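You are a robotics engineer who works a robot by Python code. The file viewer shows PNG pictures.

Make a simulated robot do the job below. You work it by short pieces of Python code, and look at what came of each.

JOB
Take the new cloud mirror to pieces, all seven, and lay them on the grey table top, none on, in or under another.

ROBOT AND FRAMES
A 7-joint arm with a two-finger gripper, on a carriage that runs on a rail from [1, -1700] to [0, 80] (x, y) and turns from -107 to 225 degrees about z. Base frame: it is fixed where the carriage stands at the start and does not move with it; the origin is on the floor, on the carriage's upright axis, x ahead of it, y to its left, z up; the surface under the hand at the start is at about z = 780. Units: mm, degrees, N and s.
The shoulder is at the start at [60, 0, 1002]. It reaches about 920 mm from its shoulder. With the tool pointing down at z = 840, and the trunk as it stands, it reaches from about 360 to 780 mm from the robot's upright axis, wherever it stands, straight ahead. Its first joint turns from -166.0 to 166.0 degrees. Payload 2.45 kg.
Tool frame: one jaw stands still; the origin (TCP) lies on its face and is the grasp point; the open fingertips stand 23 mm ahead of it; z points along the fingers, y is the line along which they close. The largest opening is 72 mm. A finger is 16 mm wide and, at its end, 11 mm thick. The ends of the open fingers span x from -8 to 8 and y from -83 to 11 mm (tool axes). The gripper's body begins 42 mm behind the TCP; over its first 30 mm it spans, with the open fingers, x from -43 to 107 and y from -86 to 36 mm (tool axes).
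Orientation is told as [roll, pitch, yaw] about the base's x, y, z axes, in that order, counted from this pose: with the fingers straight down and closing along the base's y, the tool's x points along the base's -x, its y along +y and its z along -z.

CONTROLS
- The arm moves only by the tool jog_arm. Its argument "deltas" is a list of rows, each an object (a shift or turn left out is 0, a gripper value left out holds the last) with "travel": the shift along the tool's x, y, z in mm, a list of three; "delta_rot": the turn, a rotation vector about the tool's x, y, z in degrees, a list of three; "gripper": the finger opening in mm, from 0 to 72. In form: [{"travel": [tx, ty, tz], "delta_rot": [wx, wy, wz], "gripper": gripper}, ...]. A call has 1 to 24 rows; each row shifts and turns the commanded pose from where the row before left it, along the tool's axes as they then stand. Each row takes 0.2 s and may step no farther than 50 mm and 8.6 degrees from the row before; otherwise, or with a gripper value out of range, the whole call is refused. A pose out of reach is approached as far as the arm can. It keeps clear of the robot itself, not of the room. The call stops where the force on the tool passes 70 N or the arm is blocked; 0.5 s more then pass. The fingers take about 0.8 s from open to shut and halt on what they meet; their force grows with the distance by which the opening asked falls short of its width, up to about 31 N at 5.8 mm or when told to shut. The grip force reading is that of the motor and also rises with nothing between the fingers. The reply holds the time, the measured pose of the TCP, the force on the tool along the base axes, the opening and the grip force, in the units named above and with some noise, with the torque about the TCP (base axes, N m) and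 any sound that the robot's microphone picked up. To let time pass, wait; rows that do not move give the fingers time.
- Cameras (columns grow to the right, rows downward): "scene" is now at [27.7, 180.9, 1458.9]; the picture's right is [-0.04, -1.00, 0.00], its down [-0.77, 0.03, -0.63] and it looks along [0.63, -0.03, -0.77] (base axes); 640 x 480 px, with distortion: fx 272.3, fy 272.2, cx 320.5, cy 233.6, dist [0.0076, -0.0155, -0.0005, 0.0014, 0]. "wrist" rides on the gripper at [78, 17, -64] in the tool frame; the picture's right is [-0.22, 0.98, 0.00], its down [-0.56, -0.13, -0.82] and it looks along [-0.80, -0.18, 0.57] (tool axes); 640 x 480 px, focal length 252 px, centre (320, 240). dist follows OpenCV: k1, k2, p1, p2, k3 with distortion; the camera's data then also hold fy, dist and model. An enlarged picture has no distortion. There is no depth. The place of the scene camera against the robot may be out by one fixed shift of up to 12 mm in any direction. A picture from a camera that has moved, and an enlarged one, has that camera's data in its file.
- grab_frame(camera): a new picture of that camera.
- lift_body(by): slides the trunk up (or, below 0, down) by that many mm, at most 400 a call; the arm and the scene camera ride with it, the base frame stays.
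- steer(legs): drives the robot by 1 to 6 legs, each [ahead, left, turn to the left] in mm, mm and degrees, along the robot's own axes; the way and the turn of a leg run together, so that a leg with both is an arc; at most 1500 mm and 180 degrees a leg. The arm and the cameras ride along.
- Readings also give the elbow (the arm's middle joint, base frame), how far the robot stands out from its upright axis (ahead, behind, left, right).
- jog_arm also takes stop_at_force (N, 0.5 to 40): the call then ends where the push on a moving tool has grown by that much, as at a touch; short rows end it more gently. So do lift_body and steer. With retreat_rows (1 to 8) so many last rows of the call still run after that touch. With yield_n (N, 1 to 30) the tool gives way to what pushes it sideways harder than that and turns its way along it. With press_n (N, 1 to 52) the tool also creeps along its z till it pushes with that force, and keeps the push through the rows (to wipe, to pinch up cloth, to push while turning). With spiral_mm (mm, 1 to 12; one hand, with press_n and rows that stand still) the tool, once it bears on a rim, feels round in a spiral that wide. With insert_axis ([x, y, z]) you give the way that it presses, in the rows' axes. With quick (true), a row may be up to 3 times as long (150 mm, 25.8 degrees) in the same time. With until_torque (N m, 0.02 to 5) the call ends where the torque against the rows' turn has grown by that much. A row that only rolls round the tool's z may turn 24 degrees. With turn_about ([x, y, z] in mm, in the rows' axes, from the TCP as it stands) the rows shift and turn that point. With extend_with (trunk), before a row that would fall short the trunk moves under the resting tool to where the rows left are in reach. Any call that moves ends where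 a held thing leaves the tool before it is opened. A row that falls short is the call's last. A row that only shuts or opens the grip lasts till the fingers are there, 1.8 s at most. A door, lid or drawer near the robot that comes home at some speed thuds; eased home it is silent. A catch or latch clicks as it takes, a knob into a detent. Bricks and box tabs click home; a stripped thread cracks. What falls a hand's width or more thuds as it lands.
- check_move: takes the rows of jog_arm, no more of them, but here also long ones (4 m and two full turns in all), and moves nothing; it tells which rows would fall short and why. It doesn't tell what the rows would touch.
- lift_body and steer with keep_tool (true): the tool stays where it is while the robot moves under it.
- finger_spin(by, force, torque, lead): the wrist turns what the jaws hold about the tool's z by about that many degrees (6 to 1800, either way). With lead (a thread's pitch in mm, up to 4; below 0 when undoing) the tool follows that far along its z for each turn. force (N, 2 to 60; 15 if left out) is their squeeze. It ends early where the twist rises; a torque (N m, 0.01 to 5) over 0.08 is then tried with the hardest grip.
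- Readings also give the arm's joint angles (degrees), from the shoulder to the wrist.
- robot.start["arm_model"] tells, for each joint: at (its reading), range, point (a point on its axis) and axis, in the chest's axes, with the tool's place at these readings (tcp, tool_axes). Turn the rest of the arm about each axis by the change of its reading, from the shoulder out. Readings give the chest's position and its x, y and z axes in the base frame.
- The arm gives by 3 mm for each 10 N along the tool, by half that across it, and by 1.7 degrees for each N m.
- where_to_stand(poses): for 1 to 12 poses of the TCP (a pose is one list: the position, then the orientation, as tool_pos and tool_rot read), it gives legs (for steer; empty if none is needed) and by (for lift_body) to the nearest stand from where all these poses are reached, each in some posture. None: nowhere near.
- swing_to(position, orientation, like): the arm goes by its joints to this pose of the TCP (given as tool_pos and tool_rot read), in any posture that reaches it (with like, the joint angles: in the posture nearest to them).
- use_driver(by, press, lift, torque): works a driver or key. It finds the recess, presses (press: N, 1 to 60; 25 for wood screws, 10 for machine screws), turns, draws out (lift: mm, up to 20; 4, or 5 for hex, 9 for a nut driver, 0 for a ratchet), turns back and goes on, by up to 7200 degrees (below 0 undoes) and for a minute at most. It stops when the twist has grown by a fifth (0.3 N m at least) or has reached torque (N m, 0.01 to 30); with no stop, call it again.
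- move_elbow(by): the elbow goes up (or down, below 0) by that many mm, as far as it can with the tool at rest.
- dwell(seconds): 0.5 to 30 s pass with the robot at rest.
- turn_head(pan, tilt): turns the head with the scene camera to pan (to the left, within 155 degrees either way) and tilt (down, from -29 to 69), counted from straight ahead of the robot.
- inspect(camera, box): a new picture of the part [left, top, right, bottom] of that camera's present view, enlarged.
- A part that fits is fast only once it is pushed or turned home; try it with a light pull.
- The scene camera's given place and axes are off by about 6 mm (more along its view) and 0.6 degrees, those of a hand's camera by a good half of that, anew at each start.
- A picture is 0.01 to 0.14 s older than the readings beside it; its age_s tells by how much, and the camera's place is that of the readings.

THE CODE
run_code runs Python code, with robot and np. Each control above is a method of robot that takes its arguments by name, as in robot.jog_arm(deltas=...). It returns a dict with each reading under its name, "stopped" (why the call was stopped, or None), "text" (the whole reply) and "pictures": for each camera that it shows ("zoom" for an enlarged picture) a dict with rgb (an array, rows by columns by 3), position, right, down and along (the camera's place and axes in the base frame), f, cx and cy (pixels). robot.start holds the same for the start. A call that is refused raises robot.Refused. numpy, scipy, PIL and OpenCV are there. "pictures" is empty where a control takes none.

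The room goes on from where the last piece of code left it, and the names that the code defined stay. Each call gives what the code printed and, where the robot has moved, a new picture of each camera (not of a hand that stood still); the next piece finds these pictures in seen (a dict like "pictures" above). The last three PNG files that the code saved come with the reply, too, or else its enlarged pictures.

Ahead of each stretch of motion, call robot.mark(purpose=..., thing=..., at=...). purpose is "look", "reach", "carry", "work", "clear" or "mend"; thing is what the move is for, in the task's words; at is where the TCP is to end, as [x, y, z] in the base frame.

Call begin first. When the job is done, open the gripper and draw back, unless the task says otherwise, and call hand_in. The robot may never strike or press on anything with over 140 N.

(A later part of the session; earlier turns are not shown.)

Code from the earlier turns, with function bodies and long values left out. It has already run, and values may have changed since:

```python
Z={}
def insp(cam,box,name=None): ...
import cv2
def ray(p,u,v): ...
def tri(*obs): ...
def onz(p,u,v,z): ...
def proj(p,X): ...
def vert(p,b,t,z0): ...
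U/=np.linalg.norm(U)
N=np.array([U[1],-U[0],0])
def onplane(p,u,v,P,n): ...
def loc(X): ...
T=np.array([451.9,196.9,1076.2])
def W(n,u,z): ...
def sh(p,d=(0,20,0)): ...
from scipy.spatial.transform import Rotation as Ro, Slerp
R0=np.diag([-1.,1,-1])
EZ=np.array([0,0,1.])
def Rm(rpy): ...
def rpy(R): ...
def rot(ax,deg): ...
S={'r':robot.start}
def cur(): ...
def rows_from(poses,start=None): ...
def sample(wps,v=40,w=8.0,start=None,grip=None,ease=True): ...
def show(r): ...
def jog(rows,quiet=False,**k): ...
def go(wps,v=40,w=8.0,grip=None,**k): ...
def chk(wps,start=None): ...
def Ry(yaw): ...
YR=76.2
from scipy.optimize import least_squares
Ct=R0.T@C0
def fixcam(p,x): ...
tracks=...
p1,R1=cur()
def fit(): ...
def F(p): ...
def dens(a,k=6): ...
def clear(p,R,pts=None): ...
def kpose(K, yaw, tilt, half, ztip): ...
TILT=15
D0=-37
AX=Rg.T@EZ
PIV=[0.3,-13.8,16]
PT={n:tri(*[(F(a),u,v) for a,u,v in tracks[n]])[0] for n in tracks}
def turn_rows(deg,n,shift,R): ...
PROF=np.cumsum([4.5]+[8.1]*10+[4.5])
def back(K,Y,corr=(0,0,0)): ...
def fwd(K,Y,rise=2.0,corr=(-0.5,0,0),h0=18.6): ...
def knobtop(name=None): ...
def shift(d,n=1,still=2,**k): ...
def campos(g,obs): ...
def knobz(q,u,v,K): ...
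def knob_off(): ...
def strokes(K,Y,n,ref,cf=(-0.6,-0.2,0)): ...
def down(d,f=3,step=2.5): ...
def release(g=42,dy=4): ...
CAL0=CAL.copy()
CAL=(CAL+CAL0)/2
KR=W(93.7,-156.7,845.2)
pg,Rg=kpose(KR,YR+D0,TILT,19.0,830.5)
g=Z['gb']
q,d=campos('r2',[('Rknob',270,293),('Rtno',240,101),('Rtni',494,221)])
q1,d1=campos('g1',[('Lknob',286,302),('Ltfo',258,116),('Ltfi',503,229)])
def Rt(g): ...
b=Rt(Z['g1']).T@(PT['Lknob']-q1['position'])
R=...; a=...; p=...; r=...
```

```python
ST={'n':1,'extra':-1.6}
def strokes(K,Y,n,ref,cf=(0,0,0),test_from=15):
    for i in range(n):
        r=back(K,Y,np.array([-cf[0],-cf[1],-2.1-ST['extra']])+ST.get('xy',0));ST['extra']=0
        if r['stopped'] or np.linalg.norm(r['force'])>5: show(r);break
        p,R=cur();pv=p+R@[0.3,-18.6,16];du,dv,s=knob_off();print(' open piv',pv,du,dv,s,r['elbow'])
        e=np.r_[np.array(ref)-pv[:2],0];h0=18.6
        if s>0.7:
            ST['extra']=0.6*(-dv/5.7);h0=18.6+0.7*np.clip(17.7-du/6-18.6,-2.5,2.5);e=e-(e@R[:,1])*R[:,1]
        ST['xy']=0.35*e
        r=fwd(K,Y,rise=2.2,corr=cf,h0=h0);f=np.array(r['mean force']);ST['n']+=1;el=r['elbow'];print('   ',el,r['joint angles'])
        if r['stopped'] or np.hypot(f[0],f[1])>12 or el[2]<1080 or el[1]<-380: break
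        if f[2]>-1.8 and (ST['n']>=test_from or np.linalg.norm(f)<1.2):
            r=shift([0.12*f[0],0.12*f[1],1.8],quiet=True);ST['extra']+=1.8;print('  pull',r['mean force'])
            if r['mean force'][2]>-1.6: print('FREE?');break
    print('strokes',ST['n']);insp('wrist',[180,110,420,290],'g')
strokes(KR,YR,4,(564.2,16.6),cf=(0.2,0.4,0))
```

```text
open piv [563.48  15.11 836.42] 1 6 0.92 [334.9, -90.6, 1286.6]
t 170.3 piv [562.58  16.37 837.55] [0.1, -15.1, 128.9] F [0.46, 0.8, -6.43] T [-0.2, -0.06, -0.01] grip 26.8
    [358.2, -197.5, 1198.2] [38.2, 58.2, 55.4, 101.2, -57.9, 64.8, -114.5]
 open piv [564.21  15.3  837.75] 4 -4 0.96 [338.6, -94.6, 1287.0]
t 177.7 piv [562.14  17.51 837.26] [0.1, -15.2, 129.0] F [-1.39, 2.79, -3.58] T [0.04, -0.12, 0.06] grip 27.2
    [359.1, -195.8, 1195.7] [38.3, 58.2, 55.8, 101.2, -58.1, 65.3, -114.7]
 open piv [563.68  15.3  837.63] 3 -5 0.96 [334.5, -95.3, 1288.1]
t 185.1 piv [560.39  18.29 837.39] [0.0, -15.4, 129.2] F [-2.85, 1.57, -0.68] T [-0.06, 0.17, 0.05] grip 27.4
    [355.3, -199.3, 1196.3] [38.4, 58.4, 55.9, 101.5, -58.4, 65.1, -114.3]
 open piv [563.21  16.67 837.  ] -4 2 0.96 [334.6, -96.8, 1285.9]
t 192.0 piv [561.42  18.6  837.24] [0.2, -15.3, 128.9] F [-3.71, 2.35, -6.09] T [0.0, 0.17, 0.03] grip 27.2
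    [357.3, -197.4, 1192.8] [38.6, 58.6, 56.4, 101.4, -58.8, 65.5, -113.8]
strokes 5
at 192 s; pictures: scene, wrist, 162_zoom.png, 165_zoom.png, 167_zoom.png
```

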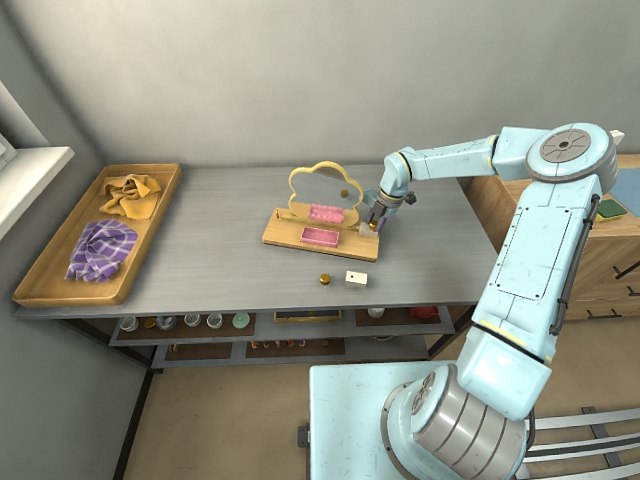

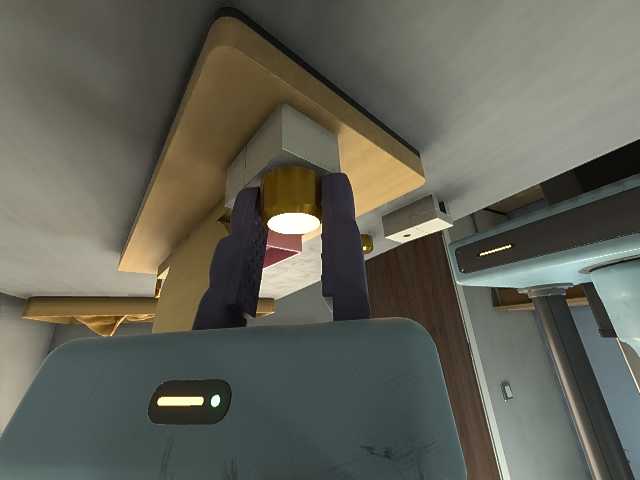

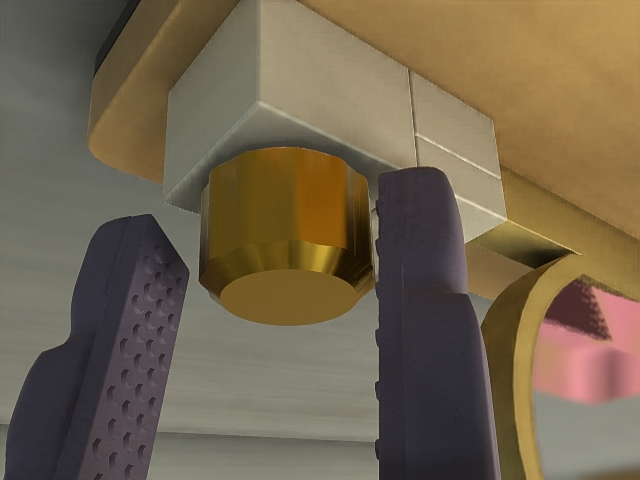

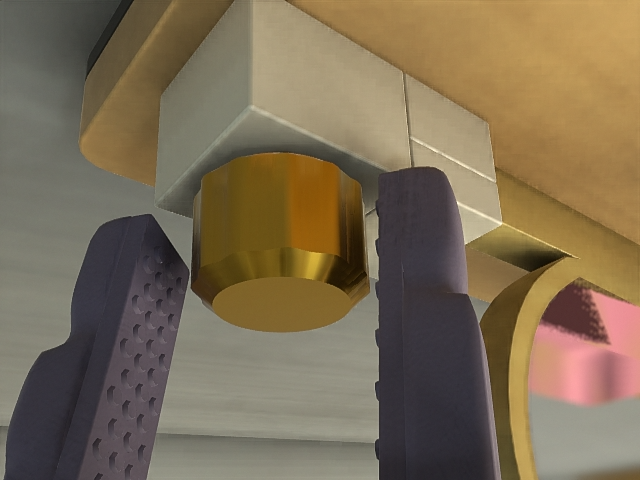

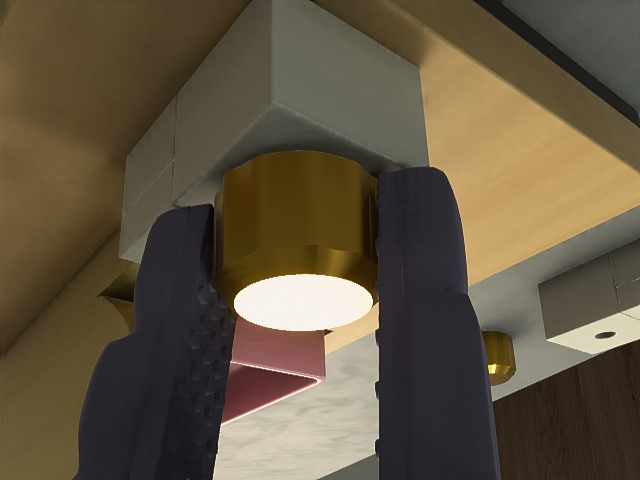

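```python
strokes(KR,YR,7,(563.6,16.2),cf=(-0.1,0.5,0))
```

```text
open piv [563.3   16.01 838.26] -3 -2 0.97 [335.3, -102.2, 1284.0]
t 199.4 piv [562.04  17.31 838.86] [0.1, -15.2, 129.0] F [-3.53, 3.96, -0.06] T [-0.09, 0.01, 0.08] grip 26.9
    [358.3, -199.3, 1194.3] [38.8, 58.7, 57.0, 101.4, -59.5, 66.1, -113.7]
 open piv [563.18  17.91 838.04] -10 -2 0.98 [333.3, -100.2, 1286.4]
t 206.7 piv [560.88  17.98 839.26] [0.1, -15.2, 128.8] F [-3.89, 2.19, -3.32] T [0.02, 0.28, 0.06] grip 27.2
    [358.2, -201.7, 1193.1] [38.9, 58.6, 57.1, 101.4, -59.4, 66.0, -113.6]
 open piv [563.33  16.42 836.88] -7 2 0.96 [335.7, -99.9, 1283.8]
t 214.1 piv [561.1   18.34 839.06] [0.1, -15.3, 129.1] F [-4.4, 0.92, -5.7] T [-0.16, 0.3, 0.07] grip 26.8
    [357.3, -196.4, 1193.7] [38.7, 58.5, 56.7, 101.3, -59.1, 65.9, -114.0]
 open piv [561.98  15.71 839.61] -2 -5 0.97 [332.4, -96.3, 1287.5]
t 221.5 piv [562.16  17.84 840.04] [0.2, -15.3, 129.2] F [-4.09, 1.05, -5.0] T [-0.17, 0.17, 0.04] grip 27.0
    [356.8, -200.1, 1200.6] [38.7, 58.2, 56.5, 101.3, -58.5, 65.9, -114.5]
 open piv [563.04  16.83 839.58] -11 -3 0.98 [332.8, -98.1, 1286.3]
t 228.8 piv [562.94  16.31 839.06] [0.1, -15.2, 129.0] F [-4.96, 0.24, -4.49] T [-0.12, 0.2, 0.04] grip 26.9
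    [358.9, -198.0, 1198.5] [38.6, 58.2, 56.5, 101.3, -58.5, 65.8, -114.4]
 open piv [564.43  18.73 839.25] -10 -6 0.96 [335.4, -94.6, 1289.3]
t 236.4 piv [561.78  18.06 839.16] [0.1, -15.3, 129.2] F [-7.02, 1.61, 0.17] T [-0.02, 0.18, 0.09] grip 26.9
    [359.2, -194.8, 1199.1] [38.6, 58.2, 56.4, 101.3, -58.4, 65.9, -114.5]
 open piv [564.03  17.89 837.8 ] -5 3 0.95 [334.4, -98.6, 1288.2]
t 243.7 piv [563.32  17.2  838.64] [0.2, -15.3, 128.9] F [-3.61, 2.87, -3.38] T [0.01, 0.19, 0.02] grip 26.7
    [361.4, -197.8, 1196.5] [38.7, 58.4, 56.7, 101.2, -58.9, 66.1, -114.2]
strokes 12
at 244 s; pictures: scene, wrist, 185_zoom.png, 188_zoom.png, 190_zoom.png
```

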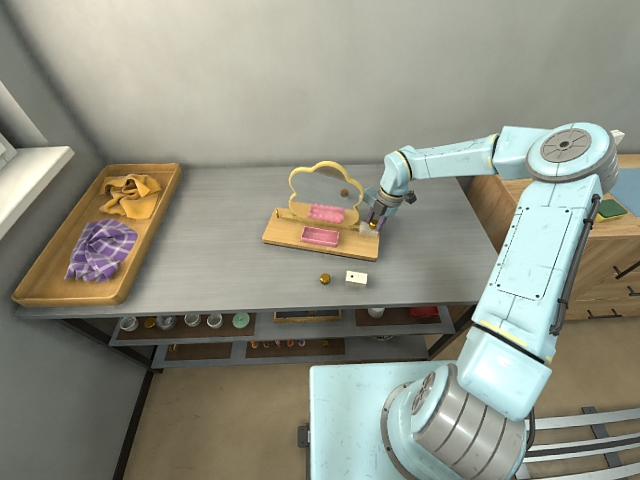

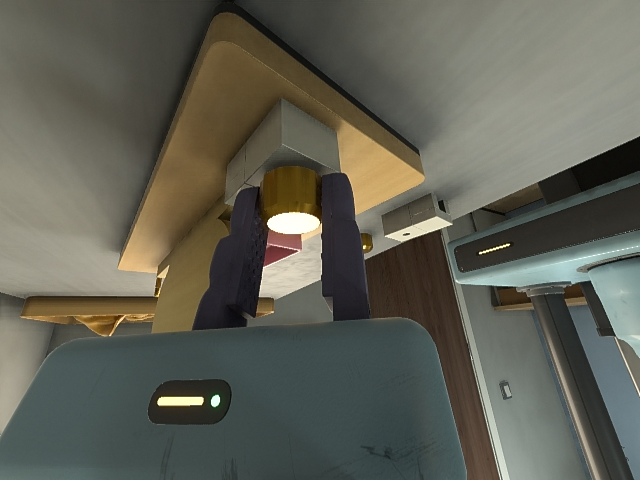

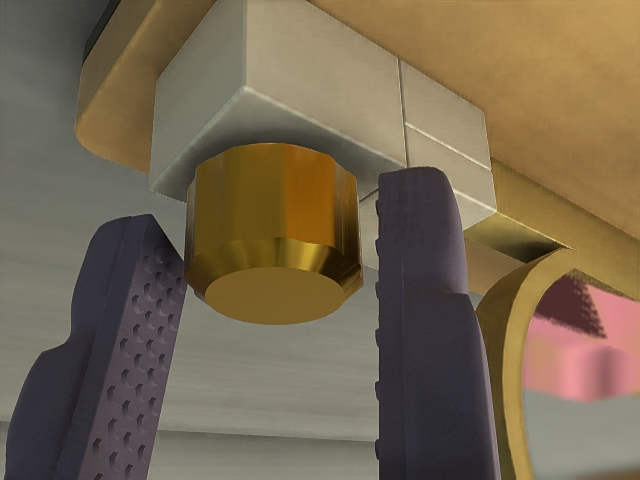

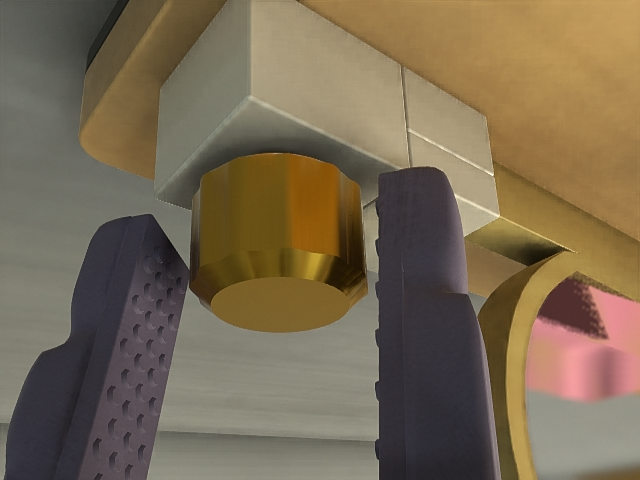

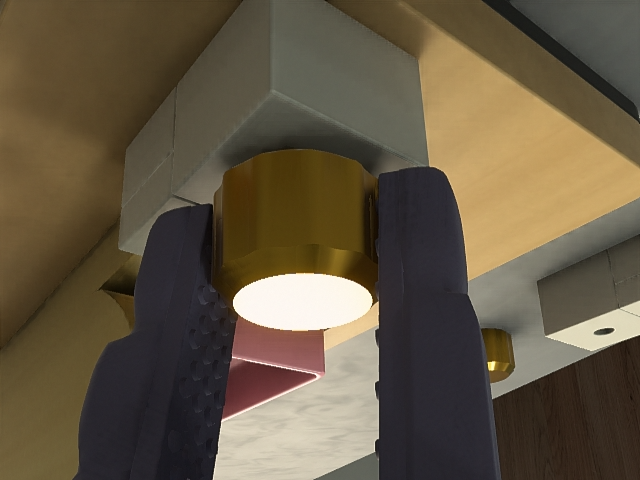

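```python
strokes(KR,YR,7,(563.6,16.2),cf=(-0.7,0.7,0),test_from=16)
```

```text
open piv [564.66  16.09 840.63] 0 -4 0.95 [331.8, -99.0, 1283.8]
t 251.1 piv [563.26  18.09 840.86] [0.1, -15.2, 128.9] F [-1.94, 1.7, -3.21] T [-0.01, 0.03, 0.05] grip 26.7
    [358.7, -196.6, 1194.7] [38.8, 58.3, 56.7, 101.3, -58.8, 65.9, -114.1]
 open piv [563.6   15.56 840.67] -1 1 0.95 [335.7, -98.0, 1289.5]
t 258.4 piv [562.12  16.44 839.54] [0.1, -15.0, 128.8] F [0.93, -0.65, -6.62] T [-0.1, 0.15, -0.04] grip 27.3
    [358.6, -196.4, 1196.8] [38.7, 58.1, 56.5, 101.4, -58.7, 65.7, -114.0]
 open piv [563.88  15.81 841.12] -4 -1 0.96 [334.3, -95.8, 1283.9]
t 265.7 piv [561.24  18.1  840.85] [0.1, -15.1, 129.1] F [-1.21, 2.15, -5.74] T [0.0, 0.01, -0.01] grip 27.0
    [355.1, -195.9, 1196.2] [38.6, 57.9, 56.4, 101.4, -58.3, 65.7, -114.5]
 open piv [563.46  15.78 839.84] -6 5 0.95 [333.5, -96.1, 1287.5]
t 273.2 piv [562.14  17.08 839.83] [0.2, -15.2, 128.9] F [-1.65, 1.43, -7.19] T [-0.08, 0.19, 0.03] grip 26.8
    [356.8, -197.8, 1196.1] [38.8, 58.1, 56.7, 101.5, -58.8, 65.9, -113.9]
 open piv [563.73  16.64 840.84] -9 -4 0.97 [332.7, -98.6, 1286.9]
t 280.8 piv [561.2   17.43 843.43] [-0.1, -15.6, 129.1] F [-2.56, 1.11, -0.73] T [0.05, 0.03, 0.03] grip 26.7
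    [357.7, -196.0, 1196.0] [38.9, 57.8, 56.8, 101.3, -58.0, 66.1, -114.7]
  pull [0.27, 0.01, -0.76]
FREE?
strokes 17
at 281 s; pictures: scene, wrist, 202_zoom.png, 205_zoom.png, 208_zoom.png
```

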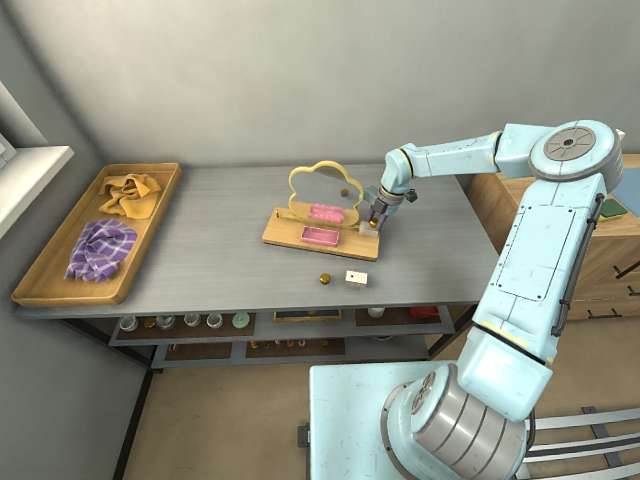

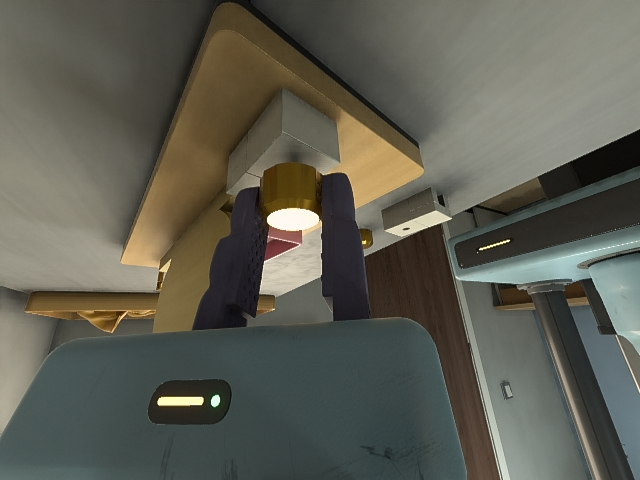

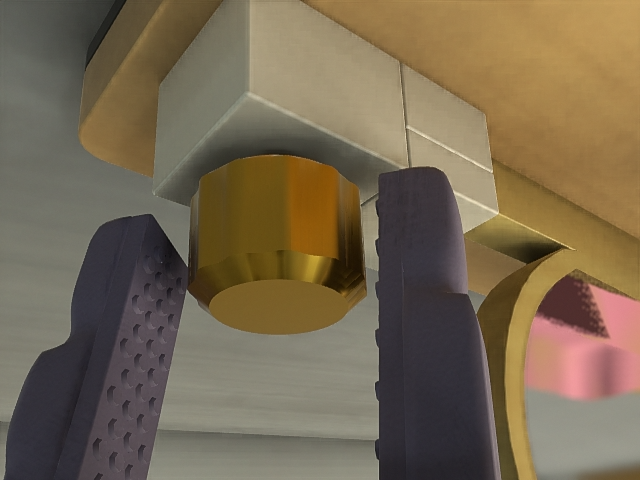

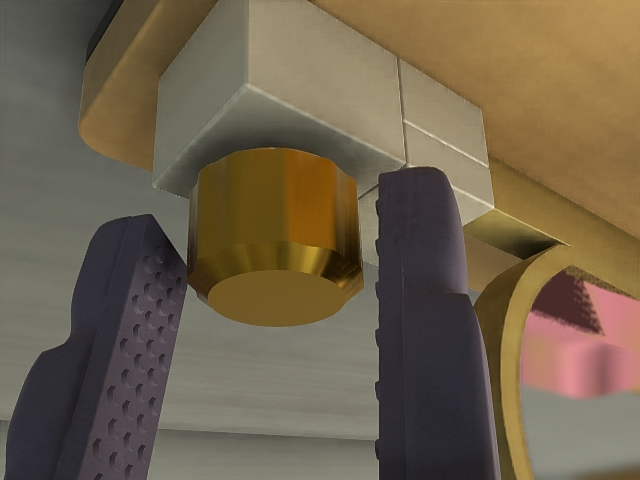

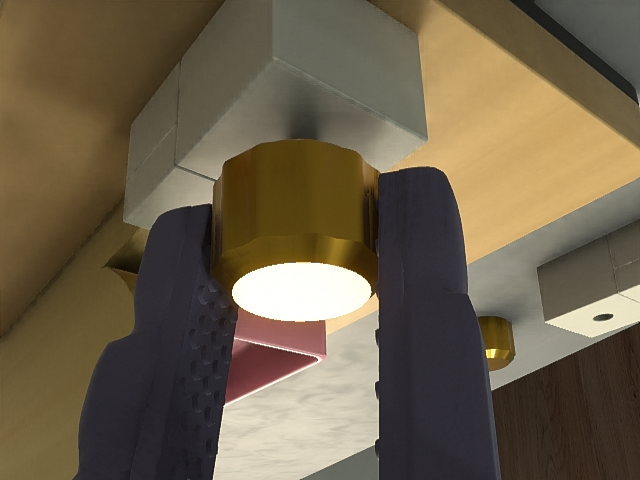

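```python
p,R=cur();tgt=np.array([590,-105,808.]);R2=rot(EZ,YR-129)@R
print([clear(p+[0,0,h],R) for h in (0,10,20)])
robot.mark(purpose='carry',thing='right cap nut of the cloud mirror',at=tgt.tolist())
r=shift([0,0,18],n=4,still=0,stop_at_force=6)
if not r['stopped']:
    wps=[(tgt+[-5,20,55],R2,30),(tgt+[0,0,8],R2,22)]
    print([float(clear(a[0],a[1])[0]) for a in sample(wps)])
    go(wps);r=down(14,f=3.5)
insp('wrist',[180,110,420,290])
```

```text
[(np.float64(15.1), 4), (np.float64(12.9), 4), (np.float64(12.8), 4)]
t 282.7 stop None pos [553.7, 5.1, 879.5] loc [  86.1 -169.9  879.5] rot [-0.3, -15.3, 128.9] F [0.3, -0.5, -1.2] T [-0.03, 0.03, 0.0] grip 26.7 31.3 J [39.9, 56.4, 58.6, 101.0, -57.8, 68.4, -115.4]
  > joints allow a turn about the tool's z of: [360.0, -60.0]
[23.5, 44.9, 56.5, 70.3, 86.0, 100.0, 111.0, 123.3, 130.5, 134.4]
t 285.1 stop None pos [589.9, -104.9, 816.4] loc [ 147.5 -268.1  816.4] rot [-0.2, -14.9, 76.6] F [0.1, 0.1, -0.1] T [0.03, 0.0, 0.01] grip 26.7 31.2 J [45.9, 59.1, 47.2, 98.3, -51.3, 47.1, -73.7]
  > joints allow a turn about the tool's z of: [360.0, -110.0]
t 286.7 stop stopped in row 6: the force on the tool changed by as much as was asked; the commanded pose now lies on the row's line, as far along as the tool got pos [590.9, -104.8, 807.7] loc [ 148.4 -267.8  807.7] rot [-0.4, -14.9, 76.5] F [-0.5, -1.3, 0.3] T [-0.02, 0.02, 0.01] grip 26.7 31.5 J [45.5, 59.9, 46.5, 98.0, -51.6, 46.3, -73.4]
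  > joints allow a turn about the tool's z of: [360.0, -110.0]
  > stopped in row 6: the force on the tool changed by as much as was asked; the commanded pose now lies on the row's line, as far along as the tool got
at 287 s; pictures: scene, wrist, 213_zoom.png
```

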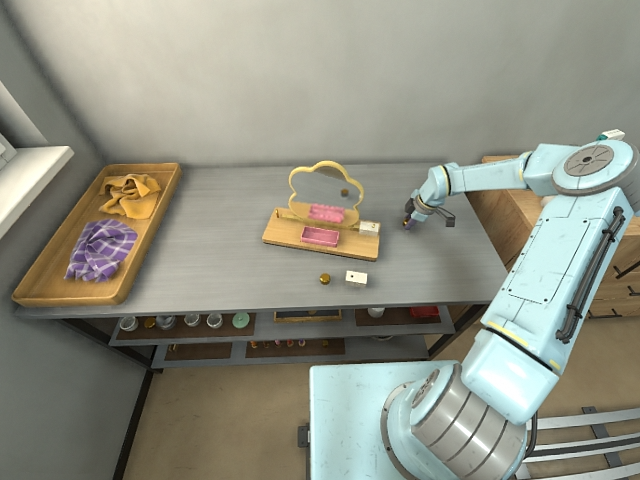

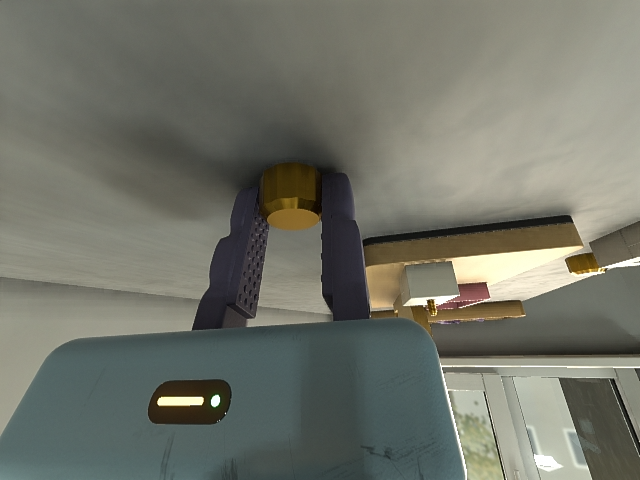

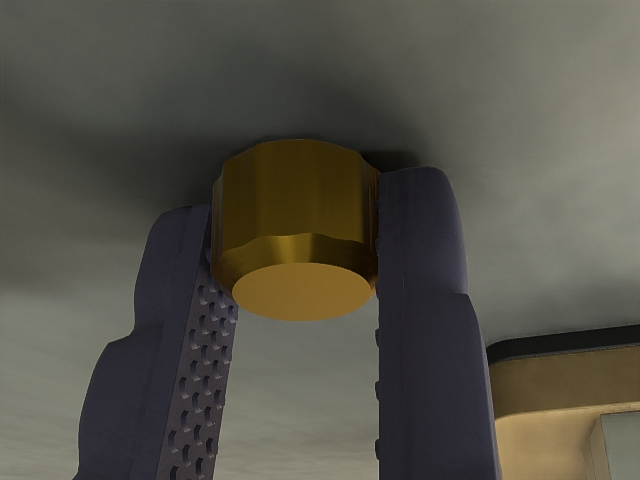

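```python
CR=W(93.3,-152,824.5)
pc,Rc=kpose(CR,YR,TILT,22.5,807.5)
p,R=cur()
wps=[(pc-Rc[:,2]*42-U*6,Rc,35),(pc,Rc,15)]
print([float(clear(a[0],a[1])[0]) for a in sample(wps,v=20)],[float(clear(pc+[0,0,h],Rc)[0]) for h in (10,20,30,45)])
robot.mark(purpose='clear',thing='right cap nut of the cloud mirror',at=(p+[0,0,40]).tolist())
jog([{'gripper':45},{'travel':[0,4,0]}]+rows_from([(p+[0,0,15],R),(p+[0,0,42],R)]),quiet=True)
robot.mark(purpose='reach',thing='right clamp of the cloud mirror',at=pc.tolist())
go(wps);print(pc,loc(pc))
g=insp('wrist',[180,110,420,290],'c2')
```

```text
[120.4, 96.0, 74.3, 47.4, 32.6, 30.7, 25.7, 21.2] [23.8, 22.6, 20.0, 16.1]
t 290.7 stop None pos [541.5, 23.4, 833.2] loc [  69.9 -155.1  833.2] rot [0.0, -15.3, 75.9] F [0.2, 1.0, -0.6] T [0.03, 0.01, 0.0] grip 44.8 0.1 J [35.2, 50.9, 45.8, 113.3, -49.8, 34.0, -51.0]
  > joints allow a turn about the tool's z of: [360.0, -130.0]
[542.19  22.39 829.99] [  70.8 -155.9  830. ]
at 291 s; pictures: scene, wrist, 217_zoom.png
```

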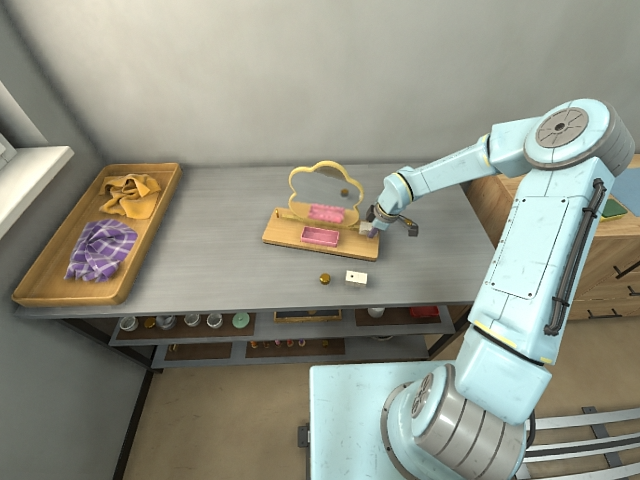

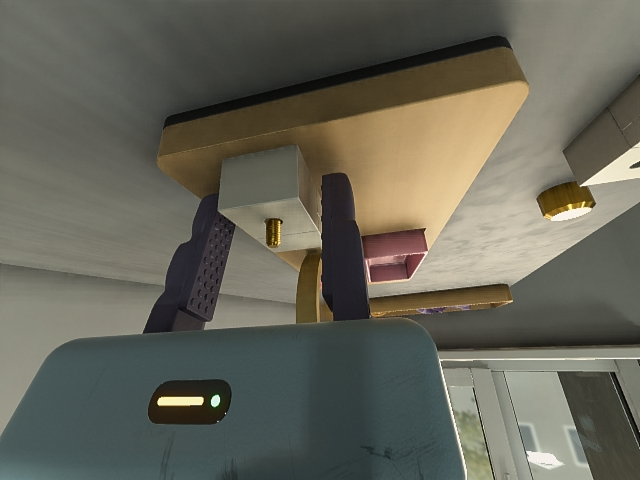

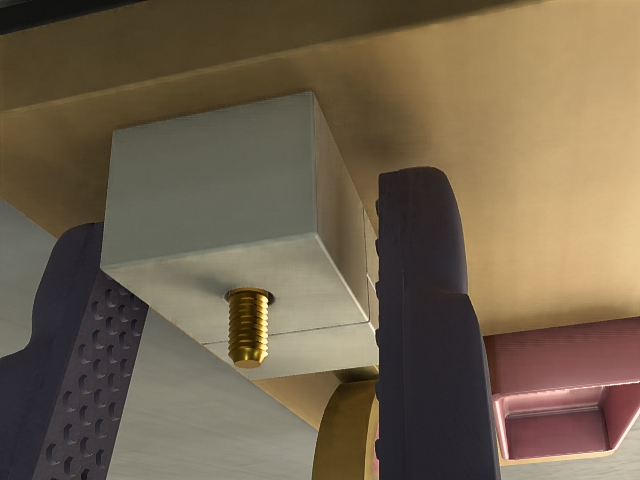

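```python
r=jog([{'travel':(np.array([0,-6.2,0])-2*AX).tolist(),'gripper':36},{'gripper':0},{},{}])
f=np.array(r['mean force'])
if 28<r['grip_width']<34 and np.linalg.norm(f)<8:
    robot.mark(purpose='carry',thing='right clamp of the cloud mirror',at=[495,-105,808])
    r=shift([0.1*f[0],0.1*f[1]-0.5,44],n=8,still=0,stop_at_force=6)
insp('wrist',[200,70,400,250]);insp('scene',[265,150,405,255])
```

```text
t 291.7 stop None pos [548.6, 20.3, 830.7] loc [  77.5 -156.4  830.7] rot [0.2, -15.2, 75.7] F [-3.8, -0.2, -0.7] T [-0.01, 0.04, 0.02] grip 31.1 30.6 J [35.1, 51.7, 45.7, 111.8, -49.8, 35.1, -52.1]
  > mean force: [-2.66, -0.17, 0.41]
  > joints allow a turn about the tool's z of: [360.0, -130.0]
t 293.9 stop None pos [549.5, 18.5, 876.1] loc [  78.8 -157.9  876.1] rot [0.0, -15.2, 75.9] F [-0.2, 0.1, -0.5] T [-0.02, -0.02, -0.01] grip 31.1 31.1 J [38.1, 47.8, 50.3, 111.1, -46.9, 40.9, -56.5]
  > joints allow a turn about the tool's z of: [360.0, -130.0]
at 294 s; pictures: scene, wrist, 221_zoom.png, 222_zoom.png
```

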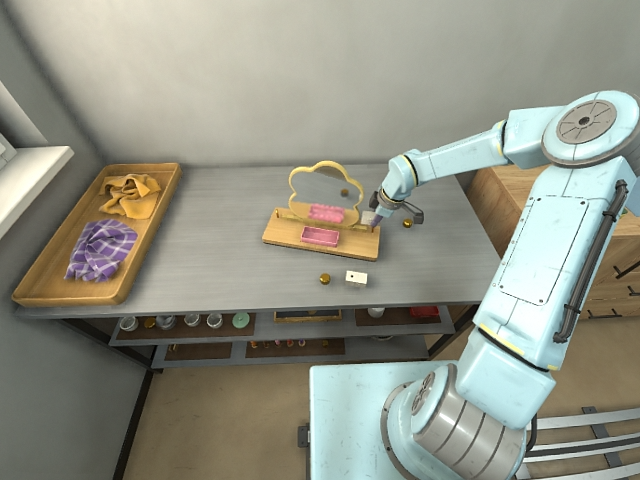

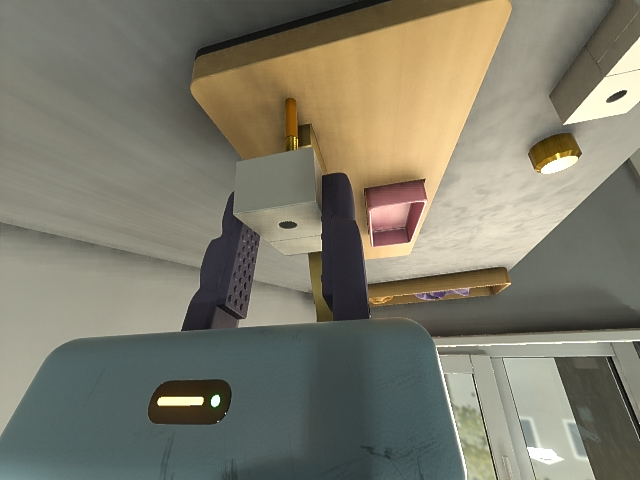

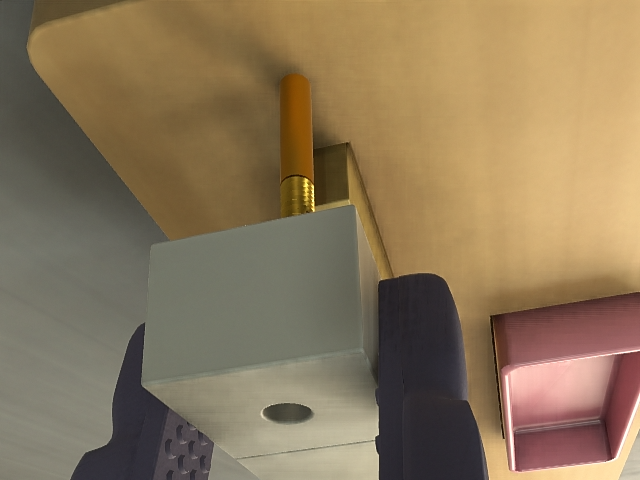

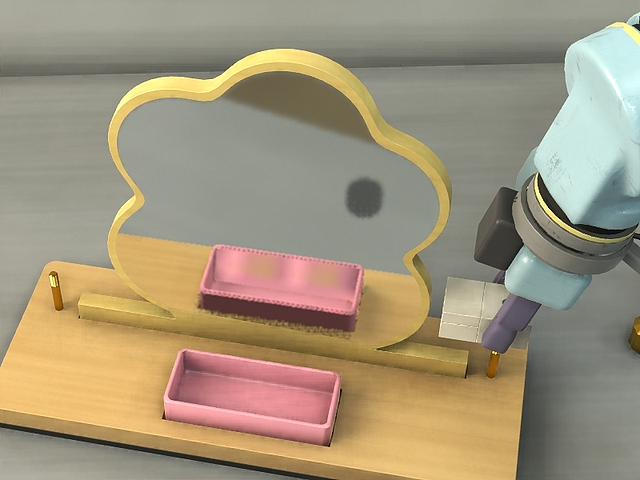

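```python
p,R=cur();tgt=np.array([500,-110,808.])
wps=[(p-U*45+[0,0,2],R,28),(tgt+[5,12,45],R),(tgt+[0,0,8],R,22)]
go(wps);r=down(15,f=3.5)
insp('wrist',[180,110,420,290])
```

```text
t 295.8 stop None pos [497.6, -108.6, 814.7] loc [  58.7 -293.7  814.7] rot [0.1, -15.2, 75.7] F [0.1, -0.3, 0.0] T [0.03, -0.01, 0.01] grip 31.1 30.7 J [53.4, 52.8, 46.5, 116.5, -51.9, 35.2, -66.2]
  > joints allow a turn about the tool's z of: [360.0, -120.0]
t 297.2 stop stopped in row 5: the force on the tool changed by as much as was asked; the commanded pose now lies on the row's line, as far along as the tool got pos [499.3, -110.2, 807.4] loc [  60.8 -294.9  807.4] rot [0.1, -15.2, 75.7] F [-0.4, -0.8, -0.8] T [0.01, 0.0, 0.01] grip 31.1 31.0 J [53.0, 53.4, 45.7, 116.2, -52.2, 34.7, -66.0]
  > joints allow a turn about the tool's z of: [360.0, -120.0]
  > stopped in row 5: the force on the tool changed by as much as was asked; the commanded pose now lies on the row's line, as far along as the tool got
at 297 s; pictures: scene, wrist, 226_zoom.png
```

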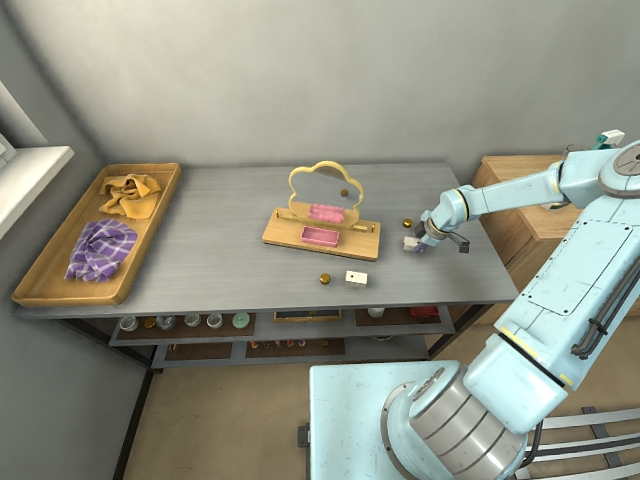

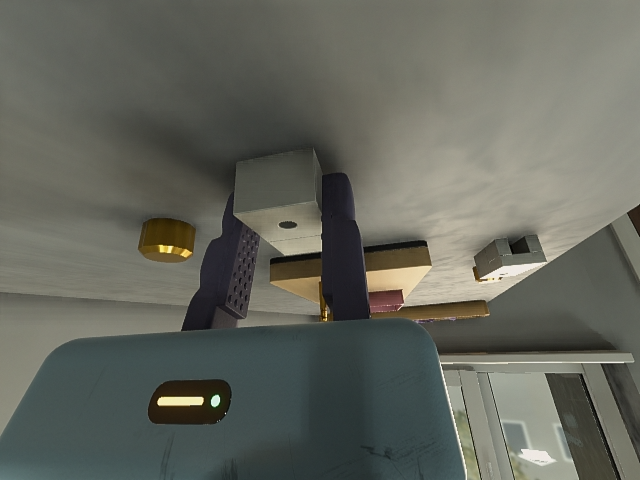

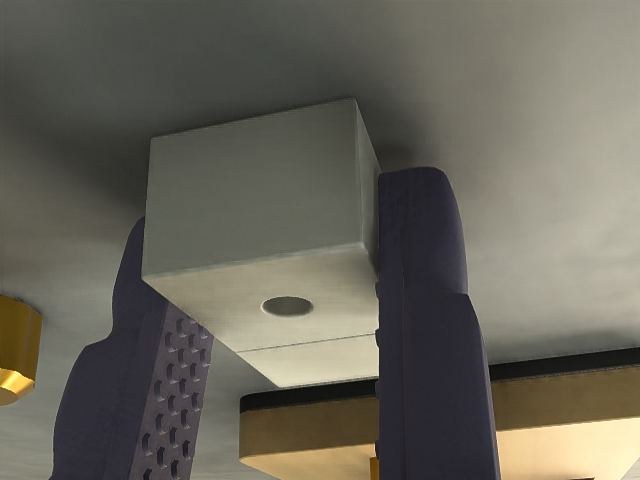

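```python
obs=[('sL',213,154,PT['Lknob']),('sL',137,256,PT['Ltno']),('sL',370,292,PT['Ltni']),('sL',409,193,PT['Ltfi']),('sL',150,326,PT['Lbno']),('sR',402,187,PT['Rknob']),('sR',456,313,PT['Rtno']),('sR',199,277,PT['Rtni']),('sR',217,171,PT['Rtfi']),('sT',78,297,PT['pock']),
 ('hand',249,408,T+R0@[8,0.5,22.5]),('hand',438,403,T+R0@[8,-72.5,22.5]),('h1',376,360,p1+R1@[-8,0.5,22.5])]
def fs(p,x):
    C=np.c_[p['right'],p['down'],p['along']];q=dict(p);q['position']=p['position']+x[:3];q['right'],q['down'],q['along']=(C@Ro.from_rotvec(np.radians(x[3:])).as_matrix()).T;return q
def res(x):
    r=[x[:3]/10,x[3:]/0.5]
    for a,u,v,X in obs:
        o,d=ray(fs(Z[a],x),u,v);r.append(np.cross(X-o,d))
    return np.concatenate(r)
s=least_squares(res,np.zeros(6));SC=s.x;print(SC,s.cost)
G=lambda p:fs(Z[p] if isinstance(p,str) else p,SC)
for q in ((335,77),(335,61),(335,87),(91,358),(125,165),(511,235)): print(q,loc(onplane(G('sM'),*q,W(87,0,0),N)),loc(onplane(G('sM'),*q,W(99,0,0),N)))
o,d=ray(F('f3'),103,398);o=R1.T@(o-p1);d=R1.T@d;print('pad end',o+d*(8-o[0])/d[0])
insp('scene',[100,150,320,315],'sLeft')
print(S['r']['text'])
```

```text
[-1.81 10.45 -5.86  0.16 -0.54 -0.37] 4.004651322727202
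(335, 77) [  87.   -13.4 1038.7] [  99.   -11.2 1029.8]
(335, 61) [  87.   -13.2 1047.6] [  99.   -11.1 1038.9]
(335, 87) [  87.   -13.5 1033.1] [  99.   -11.3 1024. ]
(91, 358) [ 87.  132.1 814.1] [ 99.  137.4 800.3]
(125, 165) [ 87.   95.8 967.8] [ 99.  100.4 957.4]
(511, 235) [  87.  -105.   956.9] [  99.  -104.9  946.2]
pad end [  8.   -44.45 -33.18]
time: 297.2
tool_pos: [499.3, -110.2, 807.4]
tool_rot: [0.1, -15.2, 75.7]
force: [-0.4, -0.8, -0.8]
torque: [0.01, 0.0, 0.01]
grip_width: 31.1
finger_force: 31.0
joint angles: [53.0, 53.4, 45.7, 116.2, -52.2, 34.7, -66.0]
elbow: [287.7, -256.2, 1217.6]
joints allow a turn about the tool's z of: [360.0, -120.0]
trunk travel left (down, up): [-483.0, 107.0]
robot x, y, heading: [0.0, 1.7, 0.0]
stands out: [577.0, 228.0, 290.0, 1910.0]
chest position: [0.4, 0.6, 1000.8]
chest axes: [[1.0, 0.0, 0.0], [0.0, 1.0, 0.0], [0.0, 0.0, 1.0]]
head pan, tilt: [-2.4, 50.6]
stopped in row 5: the force on the tool changed by as much as was asked; the commanded pose now lies on the row's line, as far along as the tool got
at 297 s; pictures: 228_zoom.png
```

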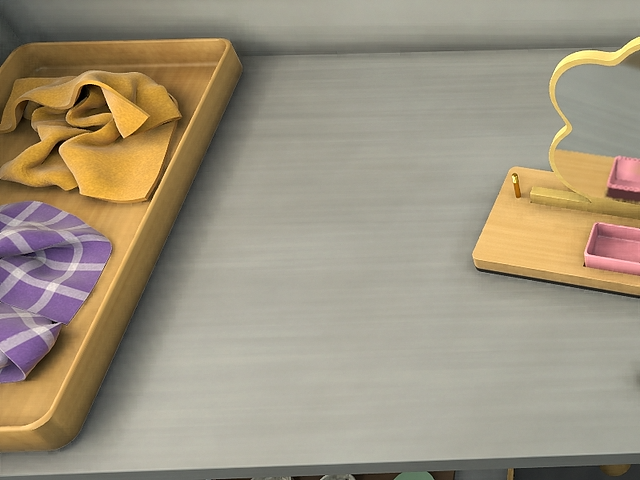

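```python
ZT=778.7
for q in ((242,70),(160,252),(80,435),(100,470),(600,456),(476,268)): print(q,onz(G('sLeft'),*q,ZT))
RM=Ry(YR);UG=-7
pm=W(87,UG,1038.8-22)
def mpose(Fp,h,al,L=228,th=12):
    # Fp: back bottom edge of the foot; h: heading of the glass normal; al: angle of the mirror over the table
    R=Ry(h-90)@rot([1,0,0],-(90-al))
    return np.array(Fp,float)-R@np.array([0,-th,L]),R
a=mpose([540,640,ZT],80,20);print(a[0],a[1][:,2],a[1][:,1],rpy(a[1]))
p,R=cur()
plan=[(p+[0,0,45],R),(W(75,-200,1040),RM),(W(78,UG,1085),RM),(pm,RM),(pm+[0,0,65],RM),mpose([590,420,850],120,65),mpose([540,640,800],80,40),mpose([540,640,ZT],80,40),mpose([540,640,ZT],80,20)]
chk(plan)
```

```text
(242, 70) [903.1 708.6 778.7]
(160, 252) [585.5 706.  778.7]
(80, 435) [367.9 702.  778.7]
(100, 470) [332.9 669.7 778.7]
(600, 456) [331.7 221.4 778.7]
(476, 268) [551.5 355.9 778.7]
[503.51 433.05 867.96] [ 0.16  0.93 -0.34] [0.06 0.34 0.94] [ 70.   0. -10.]
every row is in reach
at 297 s; pictures: scene, wrist
```

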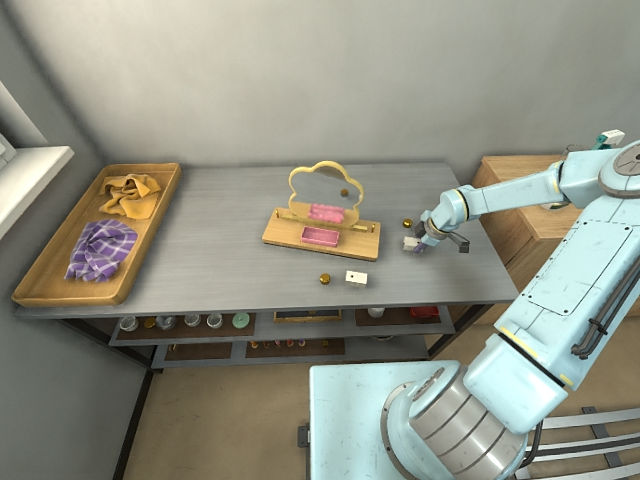

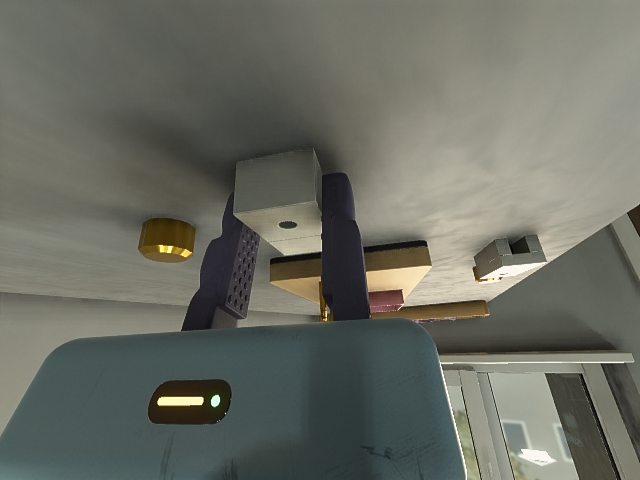

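```python
p,R=cur()
robot.mark(purpose='clear',thing='right clamp of the cloud mirror',at=(p+[0,0,42]).tolist())
jog([{'gripper':41},{'travel':[0,4,0]}]+rows_from([(p+[0,0,15],R),(p+[0,0,42],R)]),quiet=True)
robot.mark(purpose='reach',thing='cloud mirror pane',at=pm.tolist())
go([(W(74,-190,1030),RM),(W(78,-110,1078),RM),(W(78,-25,1082),RM,30),(W(78,UG,1068),RM,22),(W(78,UG,1016.8),RM,16)],grip=32)
insp('wrist',[200,130,440,310],'m1');insp('scene',[270,120,390,210],'m1s')
```

```text
t 302.3 stop None pos [584.0, 166.6, 1017.1] loc [  77.    -5.9 1017.1] rot [0.3, -0.1, 76.4] F [0.1, 0.3, 0.5] T [0.01, -0.01, 0.0] grip 31.8 0.1 J [12.9, 41.1, 51.0, 87.0, -56.1, 80.6, -55.6]
  > joints allow a turn about the tool's z of: [350.0, -120.0]
at 302 s; pictures: scene, wrist, 233_zoom.png, 234_zoom.png
```

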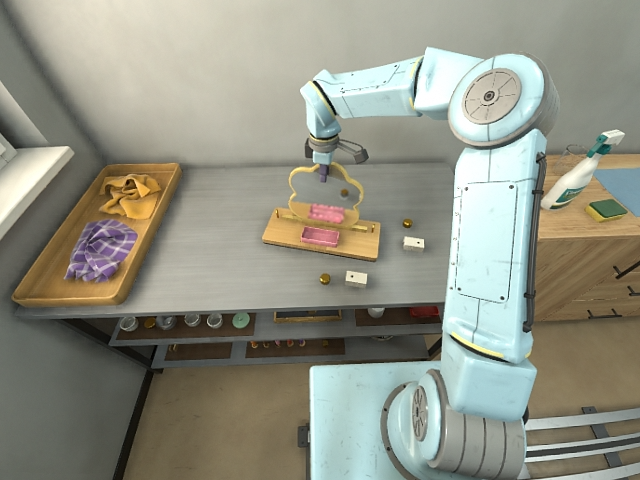

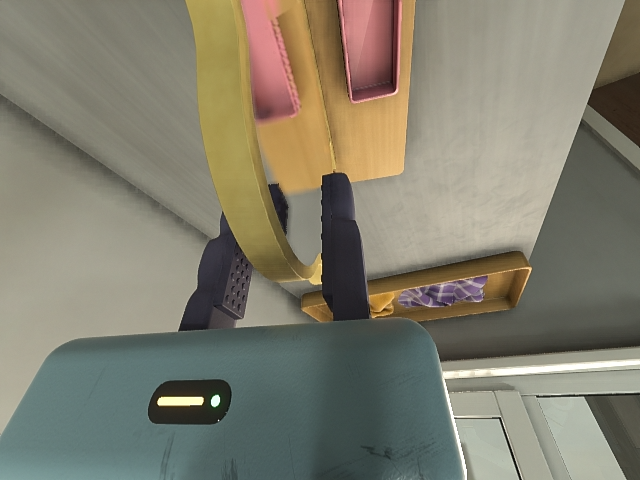

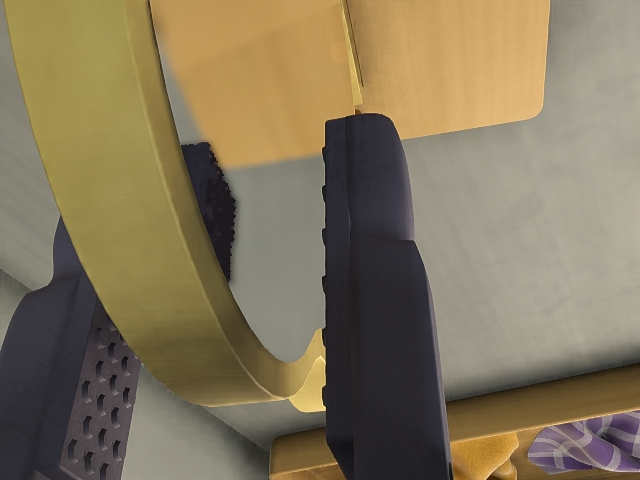

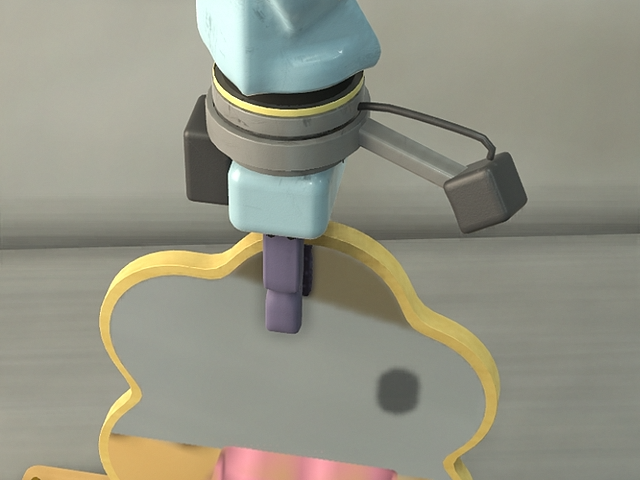

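```python
CAMT=np.array([78.4,18.5,-63.8])+CAL[:3]
def tray_(g,u,v):
    o,d=ray(F(g),u,v);return CAMT,Rt(Z[g]).T@d
def atx(g,u,v,x): o,d=tray_(g,u,v);return o+d*(x-o[0])/d[0]
a=atx('m1',325,121,8);b=atx('m1',209,143,8);c=atx('m1',236,205,-8);print(a,b,c)
gap=(a[1]-b[1])/2-0.6;print(gap)
dy=-float(np.clip(gap,7.5,10.5))
r=jog([{'travel':[0,dy*0.6,0],'gripper':21},{'travel':[0,dy*0.4,0],'gripper':15},{'gripper':0},{},{}])
insp('wrist',[200,130,440,310],'m2')
```

```text
[ 8.    0.68 23.54] [  8.   -19.19  23.  ] [ -8.   -19.75  23.5 ]
9.333905925111734
t 303.9 stop None pos [592.9, 163.6, 1018.3] loc [  86.4   -6.6 1018.3] rot [0.1, -0.1, 76.3] F [0.3, -0.4, 1.3] T [-0.01, -0.13, -0.04] grip 11.7 30.4 J [12.5, 41.8, 50.3, 85.0, -56.6, 81.6, -56.9]
  > mean force: [0.41, -0.12, 2.16]
  > joints allow a turn about the tool's z of: [350.0, -120.0]
at 304 s; pictures: scene, wrist, 237_zoom.png
```

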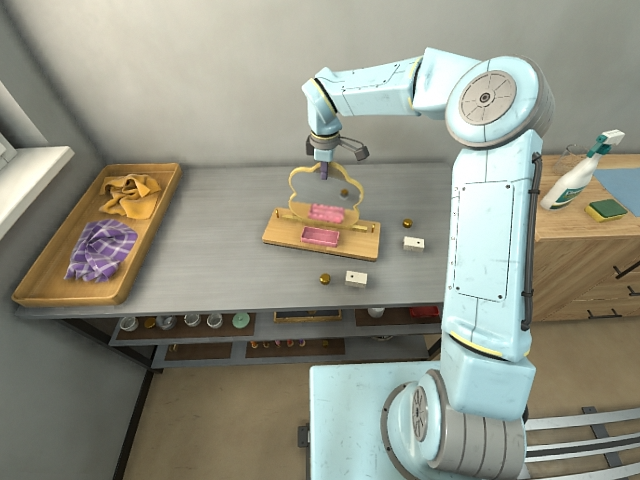

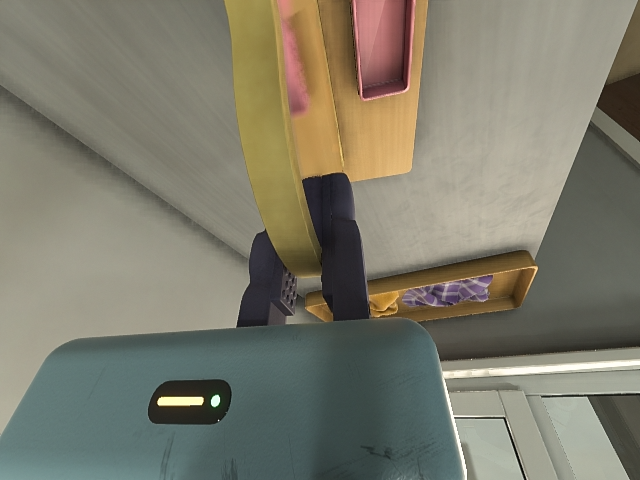

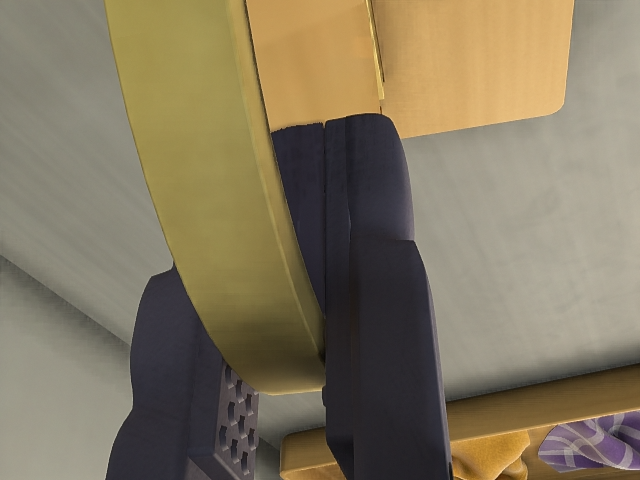

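```python
robot.mark(purpose='carry',thing='cloud mirror pane',at=[503,433,868])
r=shift([0,0,72],n=12,still=2,stop_at_force=15)
insp('scene',[255,120,405,255],'m3s')
```

```text
t 307.3 stop None pos [594.8, 164.6, 1090.1] loc [  88.    -5.2 1090.1] rot [0.0, -0.1, 76.5] F [-0.1, -0.4, -5.1] T [0.01, 0.05, -0.02] grip 11.7 31.0 J [11.2, 37.6, 49.8, 77.2, -56.1, 93.0, -65.9]
  > mean force: [-0.53, 0.12, -4.93]
  > joints allow a turn about the tool's z of: [260.0, -110.0]
at 307 s; pictures: scene, wrist, 240_zoom.png
```

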